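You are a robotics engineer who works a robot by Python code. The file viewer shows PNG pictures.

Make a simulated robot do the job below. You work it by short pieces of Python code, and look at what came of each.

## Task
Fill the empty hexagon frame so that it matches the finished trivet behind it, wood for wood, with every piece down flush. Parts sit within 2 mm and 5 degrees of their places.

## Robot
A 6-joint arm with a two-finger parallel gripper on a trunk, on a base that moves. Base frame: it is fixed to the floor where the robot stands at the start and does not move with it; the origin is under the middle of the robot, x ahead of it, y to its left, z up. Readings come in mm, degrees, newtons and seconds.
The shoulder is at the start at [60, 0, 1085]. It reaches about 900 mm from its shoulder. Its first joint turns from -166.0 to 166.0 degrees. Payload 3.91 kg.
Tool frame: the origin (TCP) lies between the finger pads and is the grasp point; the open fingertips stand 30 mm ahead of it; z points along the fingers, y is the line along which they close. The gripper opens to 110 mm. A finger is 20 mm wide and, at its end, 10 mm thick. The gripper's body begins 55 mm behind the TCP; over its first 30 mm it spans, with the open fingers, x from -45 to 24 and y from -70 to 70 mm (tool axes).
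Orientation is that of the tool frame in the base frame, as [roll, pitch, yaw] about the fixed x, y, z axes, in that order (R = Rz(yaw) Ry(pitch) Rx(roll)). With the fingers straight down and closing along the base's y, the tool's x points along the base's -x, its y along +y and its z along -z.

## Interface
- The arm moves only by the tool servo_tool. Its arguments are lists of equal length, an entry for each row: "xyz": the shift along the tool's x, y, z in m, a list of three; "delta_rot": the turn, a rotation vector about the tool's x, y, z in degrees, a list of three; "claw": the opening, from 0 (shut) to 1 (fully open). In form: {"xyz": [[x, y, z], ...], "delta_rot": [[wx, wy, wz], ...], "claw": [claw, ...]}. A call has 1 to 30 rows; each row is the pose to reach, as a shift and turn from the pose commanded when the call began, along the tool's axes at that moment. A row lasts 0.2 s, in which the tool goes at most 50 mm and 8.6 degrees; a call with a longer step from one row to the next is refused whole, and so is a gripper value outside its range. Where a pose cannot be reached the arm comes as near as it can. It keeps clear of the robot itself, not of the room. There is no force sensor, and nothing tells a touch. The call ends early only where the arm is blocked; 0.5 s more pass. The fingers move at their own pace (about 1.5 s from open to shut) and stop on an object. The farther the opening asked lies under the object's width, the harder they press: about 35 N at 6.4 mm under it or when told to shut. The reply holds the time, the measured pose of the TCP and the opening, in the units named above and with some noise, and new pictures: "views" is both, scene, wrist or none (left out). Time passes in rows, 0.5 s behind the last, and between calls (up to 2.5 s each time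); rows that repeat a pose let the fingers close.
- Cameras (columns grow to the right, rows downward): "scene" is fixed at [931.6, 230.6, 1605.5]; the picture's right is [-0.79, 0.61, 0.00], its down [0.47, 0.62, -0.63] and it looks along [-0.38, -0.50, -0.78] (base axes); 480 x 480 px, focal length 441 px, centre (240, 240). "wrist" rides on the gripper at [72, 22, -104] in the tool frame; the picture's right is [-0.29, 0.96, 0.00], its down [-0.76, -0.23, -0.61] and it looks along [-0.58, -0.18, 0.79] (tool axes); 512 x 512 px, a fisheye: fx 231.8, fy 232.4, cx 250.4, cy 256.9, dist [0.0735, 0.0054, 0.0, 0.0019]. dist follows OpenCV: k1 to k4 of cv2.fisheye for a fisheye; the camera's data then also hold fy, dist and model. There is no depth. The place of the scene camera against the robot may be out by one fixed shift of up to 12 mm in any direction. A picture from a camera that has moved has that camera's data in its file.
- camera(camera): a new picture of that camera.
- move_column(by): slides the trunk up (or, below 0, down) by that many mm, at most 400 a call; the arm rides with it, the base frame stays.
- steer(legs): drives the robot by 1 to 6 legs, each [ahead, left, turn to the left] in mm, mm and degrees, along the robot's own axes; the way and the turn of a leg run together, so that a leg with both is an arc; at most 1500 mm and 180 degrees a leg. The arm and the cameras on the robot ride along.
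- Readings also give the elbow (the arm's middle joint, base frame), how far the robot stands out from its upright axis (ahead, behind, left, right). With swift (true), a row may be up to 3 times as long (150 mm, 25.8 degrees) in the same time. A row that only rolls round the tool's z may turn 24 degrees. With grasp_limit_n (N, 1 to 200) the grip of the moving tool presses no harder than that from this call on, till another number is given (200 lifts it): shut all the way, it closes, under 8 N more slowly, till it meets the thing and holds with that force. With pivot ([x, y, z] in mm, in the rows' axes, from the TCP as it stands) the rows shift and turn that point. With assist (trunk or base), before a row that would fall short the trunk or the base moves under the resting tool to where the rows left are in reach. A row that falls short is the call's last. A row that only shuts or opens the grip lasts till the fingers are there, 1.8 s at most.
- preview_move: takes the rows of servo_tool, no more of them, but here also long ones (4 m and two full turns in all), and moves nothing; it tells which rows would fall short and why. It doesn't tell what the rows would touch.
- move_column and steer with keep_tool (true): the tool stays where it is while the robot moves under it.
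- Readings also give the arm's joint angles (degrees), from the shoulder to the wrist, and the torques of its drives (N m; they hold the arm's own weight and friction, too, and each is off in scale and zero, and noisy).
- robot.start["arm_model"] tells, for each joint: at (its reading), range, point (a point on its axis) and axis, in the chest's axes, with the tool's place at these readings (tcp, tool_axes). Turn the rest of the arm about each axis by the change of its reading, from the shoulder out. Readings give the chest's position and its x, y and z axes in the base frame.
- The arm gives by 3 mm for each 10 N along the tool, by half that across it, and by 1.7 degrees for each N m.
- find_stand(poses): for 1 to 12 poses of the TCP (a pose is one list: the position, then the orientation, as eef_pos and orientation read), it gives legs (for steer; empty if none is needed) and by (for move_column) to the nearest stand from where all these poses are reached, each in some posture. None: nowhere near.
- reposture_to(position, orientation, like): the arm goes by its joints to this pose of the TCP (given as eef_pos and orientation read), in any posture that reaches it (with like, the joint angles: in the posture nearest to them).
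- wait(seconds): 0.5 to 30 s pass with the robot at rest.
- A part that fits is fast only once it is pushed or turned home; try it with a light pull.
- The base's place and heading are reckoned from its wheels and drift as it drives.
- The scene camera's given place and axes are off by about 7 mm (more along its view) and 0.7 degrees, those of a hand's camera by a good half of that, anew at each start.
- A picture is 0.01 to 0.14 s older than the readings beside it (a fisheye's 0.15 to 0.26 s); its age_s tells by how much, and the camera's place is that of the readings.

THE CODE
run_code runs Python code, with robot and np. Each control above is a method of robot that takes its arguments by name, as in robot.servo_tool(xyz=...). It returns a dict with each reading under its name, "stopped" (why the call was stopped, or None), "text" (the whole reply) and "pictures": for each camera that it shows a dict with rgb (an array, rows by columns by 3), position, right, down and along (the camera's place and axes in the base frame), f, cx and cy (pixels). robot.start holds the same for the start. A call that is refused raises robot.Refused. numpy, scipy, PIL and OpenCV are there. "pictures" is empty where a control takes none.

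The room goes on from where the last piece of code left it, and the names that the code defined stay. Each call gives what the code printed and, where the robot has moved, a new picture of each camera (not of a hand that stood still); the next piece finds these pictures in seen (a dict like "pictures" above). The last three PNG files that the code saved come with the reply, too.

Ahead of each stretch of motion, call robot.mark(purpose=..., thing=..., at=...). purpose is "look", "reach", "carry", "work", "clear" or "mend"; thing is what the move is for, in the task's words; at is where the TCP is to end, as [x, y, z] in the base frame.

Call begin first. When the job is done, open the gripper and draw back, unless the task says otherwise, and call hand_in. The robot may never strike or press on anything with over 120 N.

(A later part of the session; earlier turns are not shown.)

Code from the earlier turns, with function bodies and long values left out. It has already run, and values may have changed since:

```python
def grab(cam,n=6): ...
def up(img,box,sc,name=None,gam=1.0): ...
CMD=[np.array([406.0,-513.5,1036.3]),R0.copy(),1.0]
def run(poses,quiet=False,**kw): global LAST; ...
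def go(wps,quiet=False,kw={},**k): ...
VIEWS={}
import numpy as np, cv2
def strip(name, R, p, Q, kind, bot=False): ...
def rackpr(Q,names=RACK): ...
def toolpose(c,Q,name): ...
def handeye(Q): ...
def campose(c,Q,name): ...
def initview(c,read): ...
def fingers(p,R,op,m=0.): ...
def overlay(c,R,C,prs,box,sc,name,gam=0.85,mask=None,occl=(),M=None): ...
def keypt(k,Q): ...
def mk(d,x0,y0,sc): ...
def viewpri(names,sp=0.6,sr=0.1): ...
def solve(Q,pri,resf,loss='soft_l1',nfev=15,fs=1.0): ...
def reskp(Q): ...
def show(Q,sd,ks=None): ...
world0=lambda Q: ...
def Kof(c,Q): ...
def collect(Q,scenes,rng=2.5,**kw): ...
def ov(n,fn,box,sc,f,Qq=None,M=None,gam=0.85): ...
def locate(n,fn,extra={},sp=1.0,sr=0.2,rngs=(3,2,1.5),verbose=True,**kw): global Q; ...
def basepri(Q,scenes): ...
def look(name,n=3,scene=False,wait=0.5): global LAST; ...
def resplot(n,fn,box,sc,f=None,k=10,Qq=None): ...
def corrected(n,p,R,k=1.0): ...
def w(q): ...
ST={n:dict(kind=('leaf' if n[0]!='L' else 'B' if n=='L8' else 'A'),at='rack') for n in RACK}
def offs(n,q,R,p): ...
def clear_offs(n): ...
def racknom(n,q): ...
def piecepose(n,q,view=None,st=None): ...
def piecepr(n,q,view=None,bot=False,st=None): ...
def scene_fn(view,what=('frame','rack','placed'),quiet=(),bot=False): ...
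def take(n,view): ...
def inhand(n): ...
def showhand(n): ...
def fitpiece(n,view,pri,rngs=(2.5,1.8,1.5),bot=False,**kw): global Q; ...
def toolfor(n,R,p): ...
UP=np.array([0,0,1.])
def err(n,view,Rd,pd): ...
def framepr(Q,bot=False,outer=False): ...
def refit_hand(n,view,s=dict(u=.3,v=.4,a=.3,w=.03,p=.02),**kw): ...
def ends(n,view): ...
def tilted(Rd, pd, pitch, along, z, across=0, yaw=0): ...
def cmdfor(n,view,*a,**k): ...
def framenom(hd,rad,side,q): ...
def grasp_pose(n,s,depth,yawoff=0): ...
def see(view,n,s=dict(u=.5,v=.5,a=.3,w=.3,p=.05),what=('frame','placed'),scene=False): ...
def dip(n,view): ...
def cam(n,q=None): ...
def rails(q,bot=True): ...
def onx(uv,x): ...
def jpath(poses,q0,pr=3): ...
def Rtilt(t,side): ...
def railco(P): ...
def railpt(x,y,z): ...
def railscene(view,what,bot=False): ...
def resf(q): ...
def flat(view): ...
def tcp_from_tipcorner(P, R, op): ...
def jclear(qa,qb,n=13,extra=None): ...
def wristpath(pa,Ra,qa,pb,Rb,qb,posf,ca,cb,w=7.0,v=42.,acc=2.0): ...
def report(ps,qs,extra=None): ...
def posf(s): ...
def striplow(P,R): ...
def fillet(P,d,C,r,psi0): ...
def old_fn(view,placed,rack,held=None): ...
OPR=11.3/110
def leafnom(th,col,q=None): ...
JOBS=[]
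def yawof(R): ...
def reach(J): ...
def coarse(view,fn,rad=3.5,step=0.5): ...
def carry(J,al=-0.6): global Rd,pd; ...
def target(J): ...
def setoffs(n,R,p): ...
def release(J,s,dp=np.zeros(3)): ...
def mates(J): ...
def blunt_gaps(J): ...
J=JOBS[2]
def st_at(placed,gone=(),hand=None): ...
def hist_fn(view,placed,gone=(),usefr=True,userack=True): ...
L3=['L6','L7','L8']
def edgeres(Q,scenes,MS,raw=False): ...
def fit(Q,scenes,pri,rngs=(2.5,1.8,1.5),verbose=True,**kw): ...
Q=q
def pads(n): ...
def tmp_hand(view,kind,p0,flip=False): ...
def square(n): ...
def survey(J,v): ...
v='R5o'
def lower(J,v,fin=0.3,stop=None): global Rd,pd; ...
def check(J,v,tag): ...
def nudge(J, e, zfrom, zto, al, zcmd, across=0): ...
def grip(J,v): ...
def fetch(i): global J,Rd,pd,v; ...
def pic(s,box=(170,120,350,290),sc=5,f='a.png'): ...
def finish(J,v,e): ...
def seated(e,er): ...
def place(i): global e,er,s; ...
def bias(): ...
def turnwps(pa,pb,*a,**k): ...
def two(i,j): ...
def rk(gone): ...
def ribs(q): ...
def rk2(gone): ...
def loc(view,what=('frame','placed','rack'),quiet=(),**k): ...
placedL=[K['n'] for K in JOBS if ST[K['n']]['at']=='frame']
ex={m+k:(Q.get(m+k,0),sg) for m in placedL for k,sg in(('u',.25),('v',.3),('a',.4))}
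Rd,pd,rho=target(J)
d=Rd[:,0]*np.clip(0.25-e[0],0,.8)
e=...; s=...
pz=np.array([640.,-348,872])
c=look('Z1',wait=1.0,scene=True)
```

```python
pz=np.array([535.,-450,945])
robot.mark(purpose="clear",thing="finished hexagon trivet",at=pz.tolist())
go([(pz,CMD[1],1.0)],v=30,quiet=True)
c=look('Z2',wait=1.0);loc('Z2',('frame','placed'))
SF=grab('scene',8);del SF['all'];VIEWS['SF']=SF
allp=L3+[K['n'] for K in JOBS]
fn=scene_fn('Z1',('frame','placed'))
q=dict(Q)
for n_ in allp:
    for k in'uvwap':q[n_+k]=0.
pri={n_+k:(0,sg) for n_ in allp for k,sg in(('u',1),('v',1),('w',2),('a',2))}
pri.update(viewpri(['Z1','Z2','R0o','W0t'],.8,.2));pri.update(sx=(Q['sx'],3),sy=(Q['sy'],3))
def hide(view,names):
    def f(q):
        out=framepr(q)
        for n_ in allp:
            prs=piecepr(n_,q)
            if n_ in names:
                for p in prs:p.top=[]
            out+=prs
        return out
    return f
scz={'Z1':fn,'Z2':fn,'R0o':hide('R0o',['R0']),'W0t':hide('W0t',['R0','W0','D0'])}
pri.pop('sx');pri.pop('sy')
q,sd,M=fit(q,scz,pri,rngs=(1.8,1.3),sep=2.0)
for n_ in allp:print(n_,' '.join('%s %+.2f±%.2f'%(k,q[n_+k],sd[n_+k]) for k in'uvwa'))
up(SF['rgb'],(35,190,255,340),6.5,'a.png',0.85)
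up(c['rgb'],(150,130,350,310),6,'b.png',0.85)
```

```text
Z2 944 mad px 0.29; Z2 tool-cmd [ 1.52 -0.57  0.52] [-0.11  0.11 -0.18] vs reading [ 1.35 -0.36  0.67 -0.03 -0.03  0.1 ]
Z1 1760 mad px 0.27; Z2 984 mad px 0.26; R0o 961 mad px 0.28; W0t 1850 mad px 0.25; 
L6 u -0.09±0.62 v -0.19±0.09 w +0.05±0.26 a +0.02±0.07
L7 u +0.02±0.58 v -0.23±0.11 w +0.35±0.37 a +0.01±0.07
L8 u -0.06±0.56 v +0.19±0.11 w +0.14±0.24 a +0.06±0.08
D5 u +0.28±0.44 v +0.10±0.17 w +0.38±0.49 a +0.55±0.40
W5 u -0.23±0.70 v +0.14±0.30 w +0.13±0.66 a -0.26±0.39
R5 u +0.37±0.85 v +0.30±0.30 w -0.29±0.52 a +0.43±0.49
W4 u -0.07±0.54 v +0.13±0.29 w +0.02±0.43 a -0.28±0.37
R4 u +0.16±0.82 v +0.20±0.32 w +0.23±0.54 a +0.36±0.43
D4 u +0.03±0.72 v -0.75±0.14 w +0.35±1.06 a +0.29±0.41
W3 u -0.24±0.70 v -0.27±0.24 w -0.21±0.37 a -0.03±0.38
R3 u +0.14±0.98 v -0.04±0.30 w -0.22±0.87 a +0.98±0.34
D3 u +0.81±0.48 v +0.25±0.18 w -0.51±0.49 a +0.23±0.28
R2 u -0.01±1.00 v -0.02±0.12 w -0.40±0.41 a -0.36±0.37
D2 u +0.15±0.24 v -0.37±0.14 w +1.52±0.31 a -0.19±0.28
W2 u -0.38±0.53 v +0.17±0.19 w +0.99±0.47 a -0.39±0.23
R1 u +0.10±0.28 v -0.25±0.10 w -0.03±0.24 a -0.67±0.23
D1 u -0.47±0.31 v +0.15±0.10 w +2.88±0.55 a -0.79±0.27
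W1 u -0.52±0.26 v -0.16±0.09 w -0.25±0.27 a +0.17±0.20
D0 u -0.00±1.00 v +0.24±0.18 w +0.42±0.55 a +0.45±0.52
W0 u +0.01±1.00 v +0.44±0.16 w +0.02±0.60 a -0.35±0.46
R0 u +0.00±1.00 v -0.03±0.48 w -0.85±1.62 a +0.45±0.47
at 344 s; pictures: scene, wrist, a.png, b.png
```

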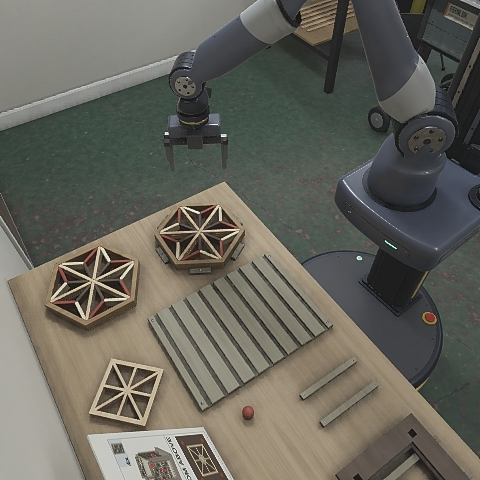

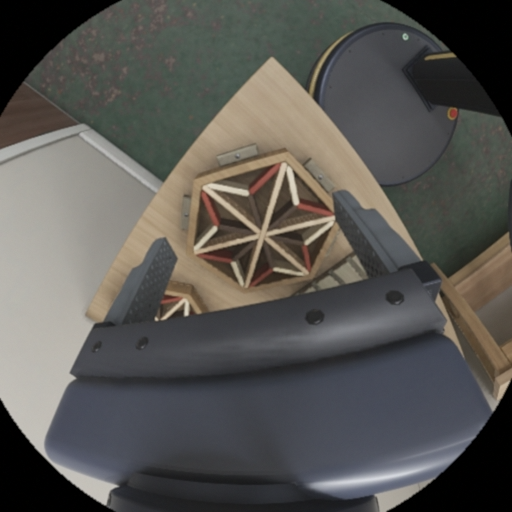

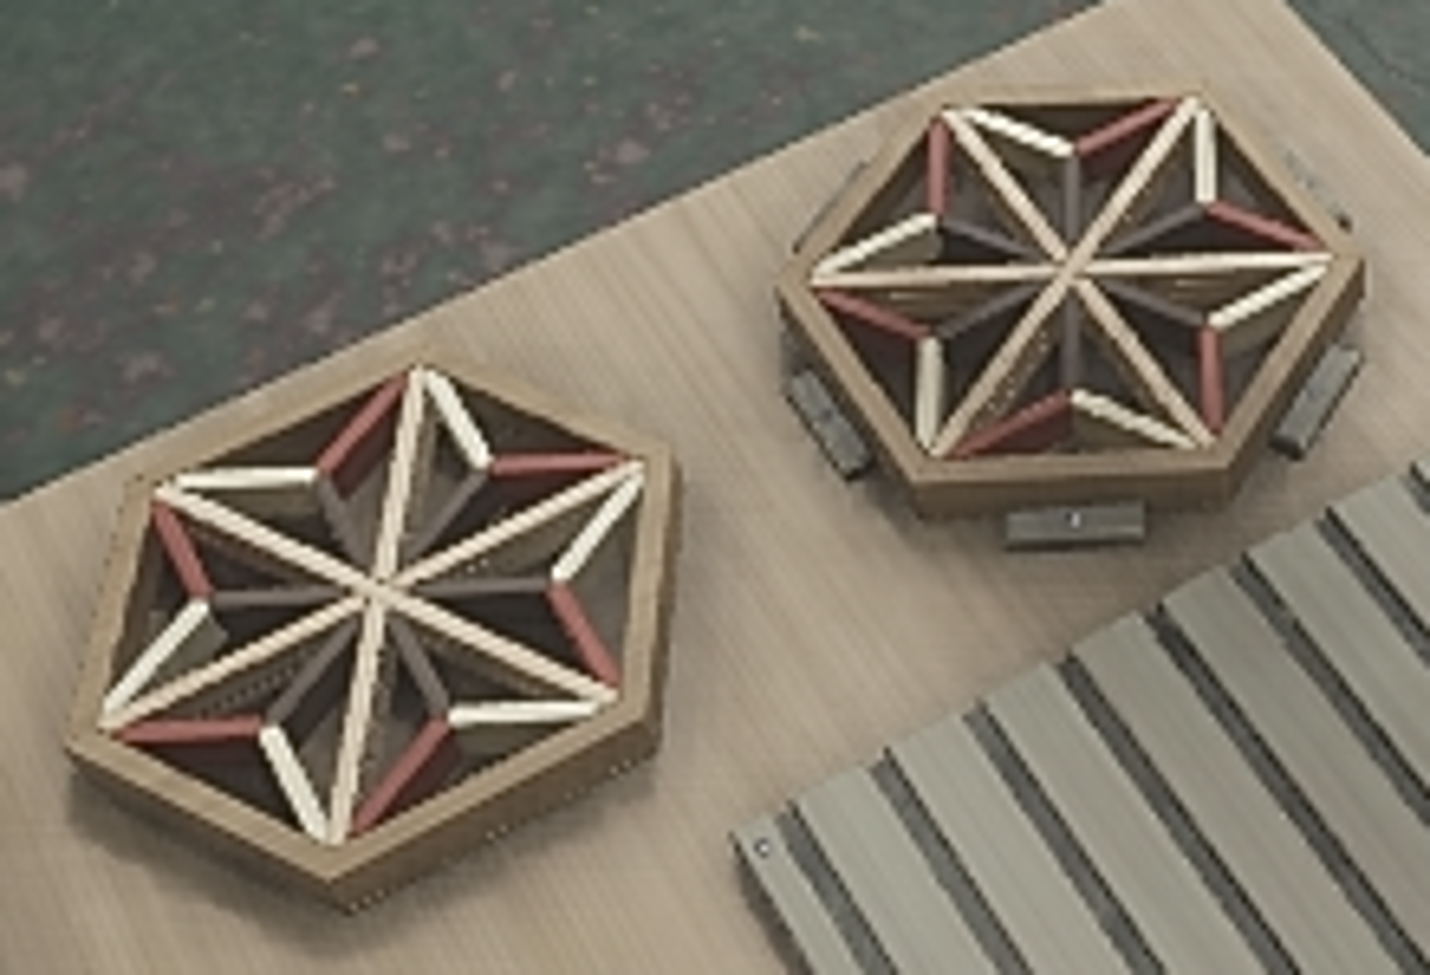

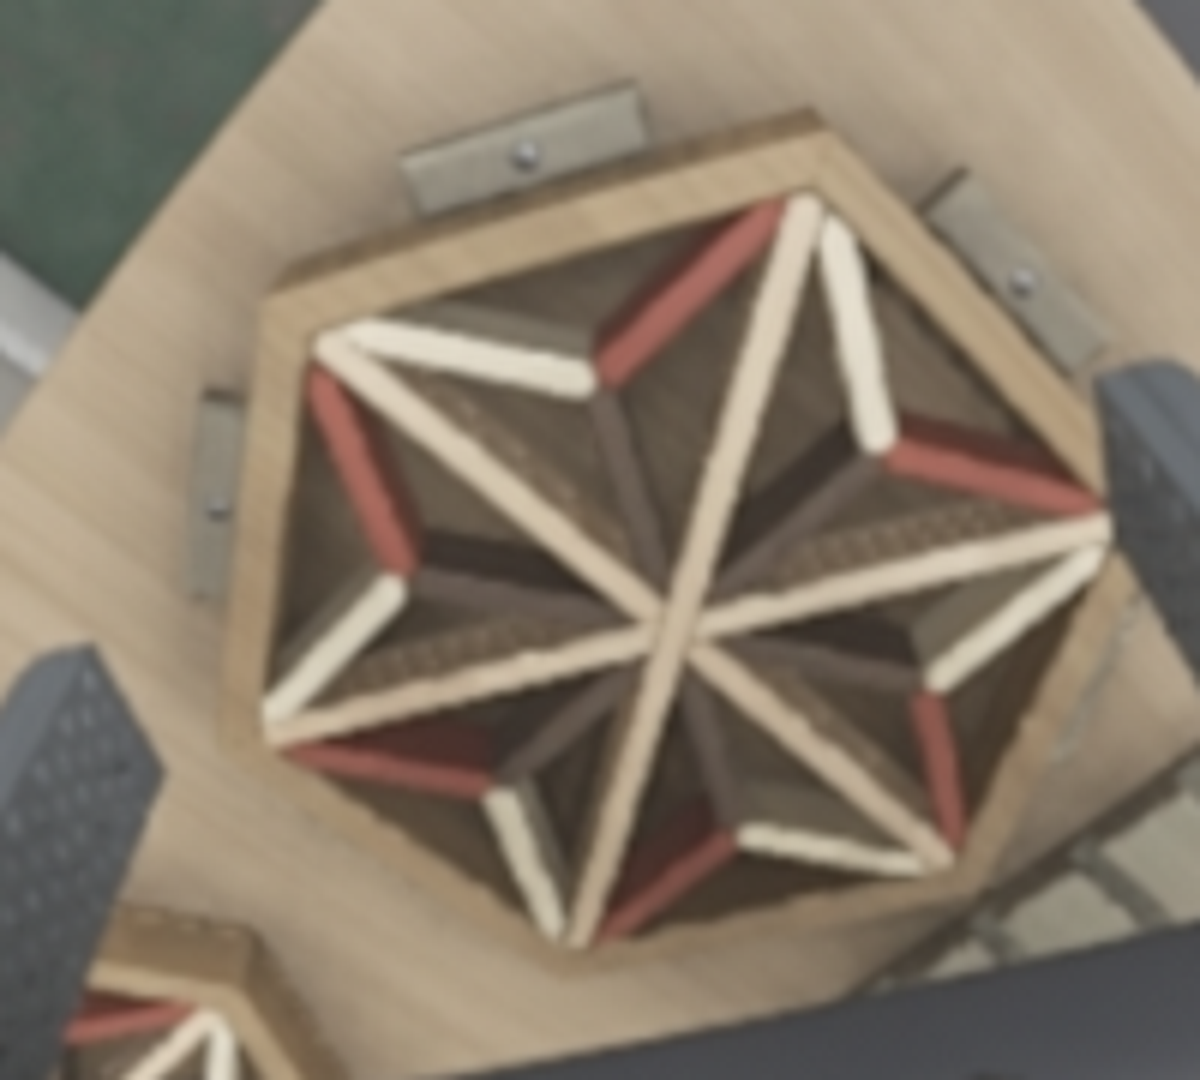

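```python
import inspect
print(list(VIEWS.keys())[-45:])
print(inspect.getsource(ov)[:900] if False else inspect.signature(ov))
for n in list(VIEWS.keys())[-32:]:
    v=VIEWS[n]
    print(n,np.round(np.array(v['position'])-np.array([592.9,-381.8,786]),0))
for n in ('D1','D2'):
    R,p=piecepose(n,Q);print(n,np.round(p,1),np.round(R,2))
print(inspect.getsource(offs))
print(JOBS)
```

```text
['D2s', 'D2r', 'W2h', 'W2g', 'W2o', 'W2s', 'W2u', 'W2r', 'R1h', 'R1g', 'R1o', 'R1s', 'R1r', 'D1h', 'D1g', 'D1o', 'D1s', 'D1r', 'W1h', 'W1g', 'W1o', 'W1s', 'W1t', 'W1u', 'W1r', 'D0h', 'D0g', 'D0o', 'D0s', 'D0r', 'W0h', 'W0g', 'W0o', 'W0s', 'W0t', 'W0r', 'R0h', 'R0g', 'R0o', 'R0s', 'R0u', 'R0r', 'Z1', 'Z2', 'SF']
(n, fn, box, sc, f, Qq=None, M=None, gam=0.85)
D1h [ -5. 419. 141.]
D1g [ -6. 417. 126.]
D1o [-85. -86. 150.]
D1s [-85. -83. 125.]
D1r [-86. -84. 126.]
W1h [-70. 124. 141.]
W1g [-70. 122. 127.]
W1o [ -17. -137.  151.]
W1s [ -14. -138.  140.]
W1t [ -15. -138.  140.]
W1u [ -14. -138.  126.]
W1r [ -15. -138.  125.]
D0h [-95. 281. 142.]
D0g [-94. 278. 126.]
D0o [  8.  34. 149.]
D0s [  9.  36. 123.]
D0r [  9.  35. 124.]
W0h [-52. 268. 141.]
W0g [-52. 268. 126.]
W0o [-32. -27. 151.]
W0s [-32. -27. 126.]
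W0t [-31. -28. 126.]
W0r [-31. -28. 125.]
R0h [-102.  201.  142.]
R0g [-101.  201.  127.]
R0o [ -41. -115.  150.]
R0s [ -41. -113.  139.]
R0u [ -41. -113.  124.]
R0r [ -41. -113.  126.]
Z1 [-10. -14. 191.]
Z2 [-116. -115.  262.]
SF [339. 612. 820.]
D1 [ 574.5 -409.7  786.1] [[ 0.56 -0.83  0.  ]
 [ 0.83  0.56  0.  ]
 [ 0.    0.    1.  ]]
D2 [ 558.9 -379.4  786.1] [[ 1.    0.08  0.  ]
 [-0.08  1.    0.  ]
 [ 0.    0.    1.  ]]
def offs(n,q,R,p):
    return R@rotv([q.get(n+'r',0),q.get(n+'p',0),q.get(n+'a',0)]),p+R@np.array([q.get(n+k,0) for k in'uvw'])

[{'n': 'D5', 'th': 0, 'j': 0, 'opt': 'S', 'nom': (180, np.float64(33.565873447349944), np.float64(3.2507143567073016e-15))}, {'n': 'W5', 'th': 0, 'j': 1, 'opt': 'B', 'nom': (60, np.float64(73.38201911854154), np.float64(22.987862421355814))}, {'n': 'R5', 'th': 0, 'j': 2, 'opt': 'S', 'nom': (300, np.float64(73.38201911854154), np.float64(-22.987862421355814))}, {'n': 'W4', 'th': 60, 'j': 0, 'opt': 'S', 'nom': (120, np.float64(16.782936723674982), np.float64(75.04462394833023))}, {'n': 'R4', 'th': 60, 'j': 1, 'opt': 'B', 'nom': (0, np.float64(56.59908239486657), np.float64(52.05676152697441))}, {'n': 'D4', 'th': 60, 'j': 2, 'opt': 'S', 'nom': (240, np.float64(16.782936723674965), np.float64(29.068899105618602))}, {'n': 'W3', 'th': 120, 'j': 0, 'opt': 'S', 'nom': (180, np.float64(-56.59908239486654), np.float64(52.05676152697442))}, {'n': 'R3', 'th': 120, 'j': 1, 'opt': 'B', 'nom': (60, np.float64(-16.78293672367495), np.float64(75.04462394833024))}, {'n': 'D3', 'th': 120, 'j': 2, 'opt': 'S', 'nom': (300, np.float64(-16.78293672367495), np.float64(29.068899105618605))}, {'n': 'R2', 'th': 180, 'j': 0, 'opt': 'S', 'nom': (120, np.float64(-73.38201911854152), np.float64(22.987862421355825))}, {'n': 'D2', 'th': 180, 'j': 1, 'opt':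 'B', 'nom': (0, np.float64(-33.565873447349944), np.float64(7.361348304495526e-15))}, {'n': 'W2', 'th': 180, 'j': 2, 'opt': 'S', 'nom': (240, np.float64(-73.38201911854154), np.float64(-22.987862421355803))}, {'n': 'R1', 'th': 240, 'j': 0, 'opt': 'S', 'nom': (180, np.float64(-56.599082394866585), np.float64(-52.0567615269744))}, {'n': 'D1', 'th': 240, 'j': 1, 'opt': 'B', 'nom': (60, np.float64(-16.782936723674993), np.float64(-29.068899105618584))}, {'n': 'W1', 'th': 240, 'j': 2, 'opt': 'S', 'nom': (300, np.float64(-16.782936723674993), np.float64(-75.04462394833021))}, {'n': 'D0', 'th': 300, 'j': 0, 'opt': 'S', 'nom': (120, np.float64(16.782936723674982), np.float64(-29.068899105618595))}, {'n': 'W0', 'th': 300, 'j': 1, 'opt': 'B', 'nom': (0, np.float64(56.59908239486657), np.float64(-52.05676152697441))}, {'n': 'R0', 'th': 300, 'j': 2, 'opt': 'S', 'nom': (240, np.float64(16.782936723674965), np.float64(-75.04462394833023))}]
at 344 s; pictures: none, as the robot has not moved
```

```python
base=['L6','L7','L8']
early=['D5','W5','R5','W4','R4','D4','W3','R3','D3','R2','D2','W2','R1','D1']
sc={}
for v in ('W1o','W1u'):
    sc[v]=scene_fn(v,tuple(['frame']+base+early))
for v in ('D0o','D0s'):
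    sc[v]=scene_fn(v,tuple(['frame']+base+early+['W1']))
for v in ('W0o','W0t'):
    sc[v]=scene_fn(v,tuple(['frame']+base+early+['W1','D0']))
for v in ('R0o','R0u'):
    sc[v]=scene_fn(v,tuple(['frame']+base+early+['W1','D0','W0']))
for v in ('Z1','Z2'):
    sc[v]=scene_fn(v,('frame','placed'))
pri=viewpri(list(sc),sp=1.5,sr=0.2)
for n in ('D1','D2','W2','R1','D3','D0','R2'):
    pri.update({n+'u':(0,1.0),n+'v':(0,1.0),n+'w':(0,3.0),n+'a':(0,1.5)})
Q0=dict(Q)
for k in pri: Q0.setdefault(k,0)
Qc,sd,MS=fit(Q0,sc,pri)
for n in ('D1','D2','W2','R1','D3','D0','R2'):
    print(n,{k:(round(Qc[n+k],2),round(sd[n+k],2)) for k in 'uvwa'})
```

```text
W1o 605 mad px 0.33; W1u 551 mad px 0.33; D0o 1846 mad px 0.36; D0s 1994 mad px 0.39; W0o 1845 mad px 0.31; W0t 1932 mad px 0.25; R0o 961 mad px 0.29; R0u 958 mad px 0.37; Z1 1771 mad px 0.37; Z2 963 mad px 0.29; 
D1 {'u': (np.float64(0.32), np.float64(0.24)), 'v': (np.float64(-0.6), np.float64(0.04)), 'w': (np.float64(-1.36), np.float64(0.44)), 'a': (np.float64(-1.03), np.float64(0.19))}
D2 {'u': (np.float64(-0.18), np.float64(0.18)), 'v': (np.float64(-0.05), np.float64(0.05)), 'w': (np.float64(0.45), np.float64(0.12)), 'a': (np.float64(-0.22), np.float64(0.2))}
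W2 {'u': (np.float64(-0.3), np.float64(0.89)), 'v': (np.float64(0.23), np.float64(0.1)), 'w': (np.float64(0.42), np.float64(0.24)), 'a': (np.float64(-0.3), np.float64(0.15))}
R1 {'u': (np.float64(1.14), np.float64(0.25)), 'v': (np.float64(0.06), np.float64(0.04)), 'w': (np.float64(-0.07), np.float64(0.1)), 'a': (np.float64(-0.12), np.float64(0.17))}
D3 {'u': (np.float64(-0.01), np.float64(1.0)), 'v': (np.float64(0.44), np.float64(0.05)), 'w': (np.float64(-0.85), np.float64(0.18)), 'a': (np.float64(0.33), np.float64(0.19))}
D0 {'u': (np.float64(0.17), np.float64(0.36)), 'v': (np.float64(0.03), np.float64(0.12)), 'w': (np.float64(0.52), np.float64(0.38)), 'a': (np.float64(-0.85), np.float64(0.32))}
R2 {'u': (np.float64(1.6), np.float64(0.33)), 'v': (np.float64(0.18), np.float64(0.06)), 'w': (np.float64(0.07), np.float64(0.14)), 'a': (np.float64(0.36), np.float64(0.2))}
at 344 s; pictures: none, as the robot has not moved
```

```python
s=grab('scene',12); w=grab('wrist',8)
up(s['rgb'],(0,0,480,480),2,'fin_scene.png',gam=0.85)
up(w['rgb'],(0,0,512,512),2,'fin_wrist.png',gam=0.85)
z=VIEWS['Z1']
up(z['rgb'],(60,40,460,440),2.5,'fin_z1.png',gam=0.8)
print({k:s['reads'][-1][k] for k in s['reads'][-1] if k in('eef_pos','orientation','opening','gripper','time')})
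print(s['reads'][-1].keys())
```

```text
{}
dict_keys(['stopped', 'taken'])
at 344 s; pictures: fin_scene.png, fin_wrist.png, fin_z1.png
```

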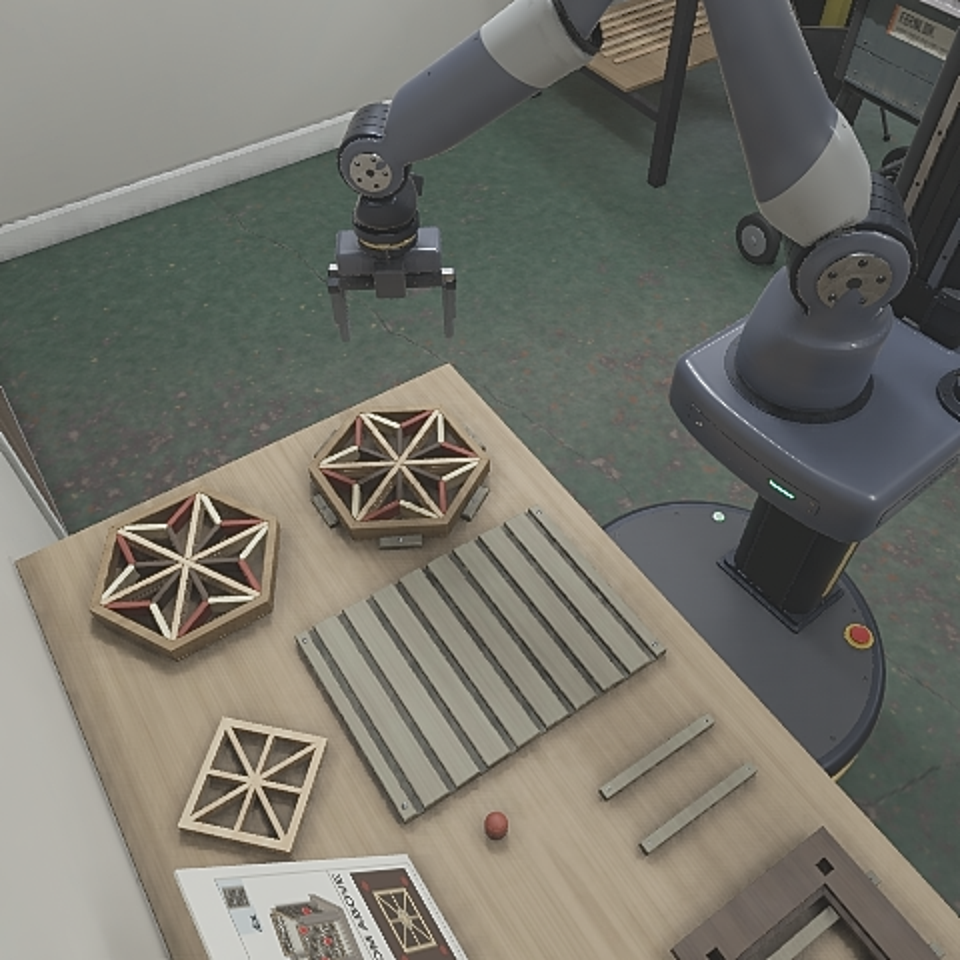

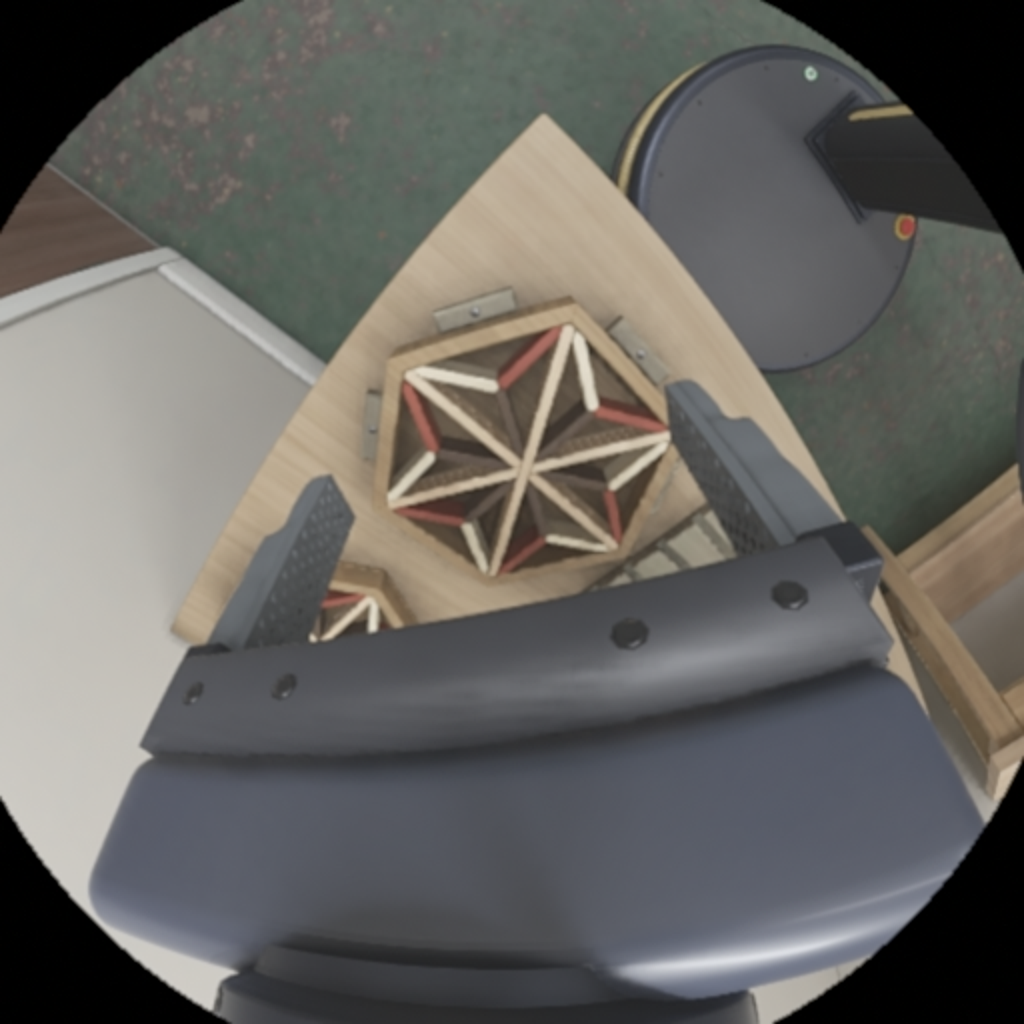

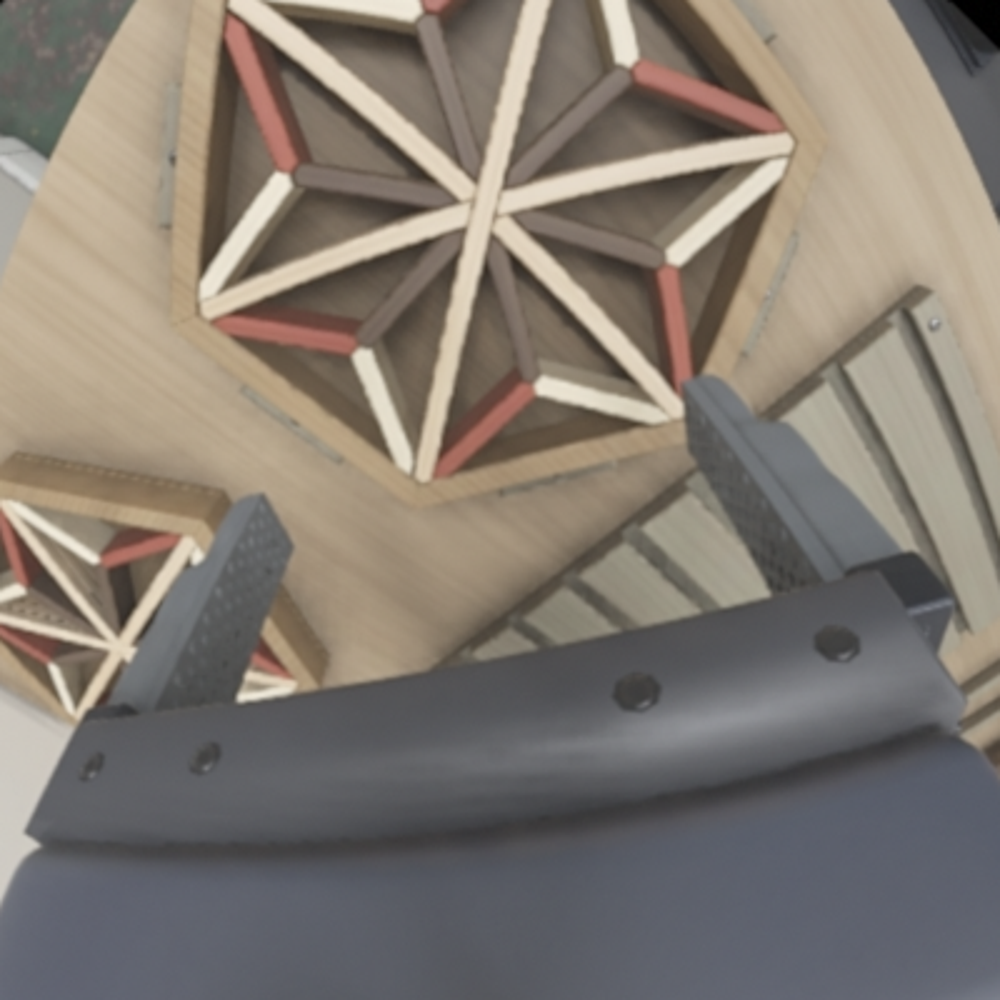

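Request:
hand_in()

```text
Handed in.
```

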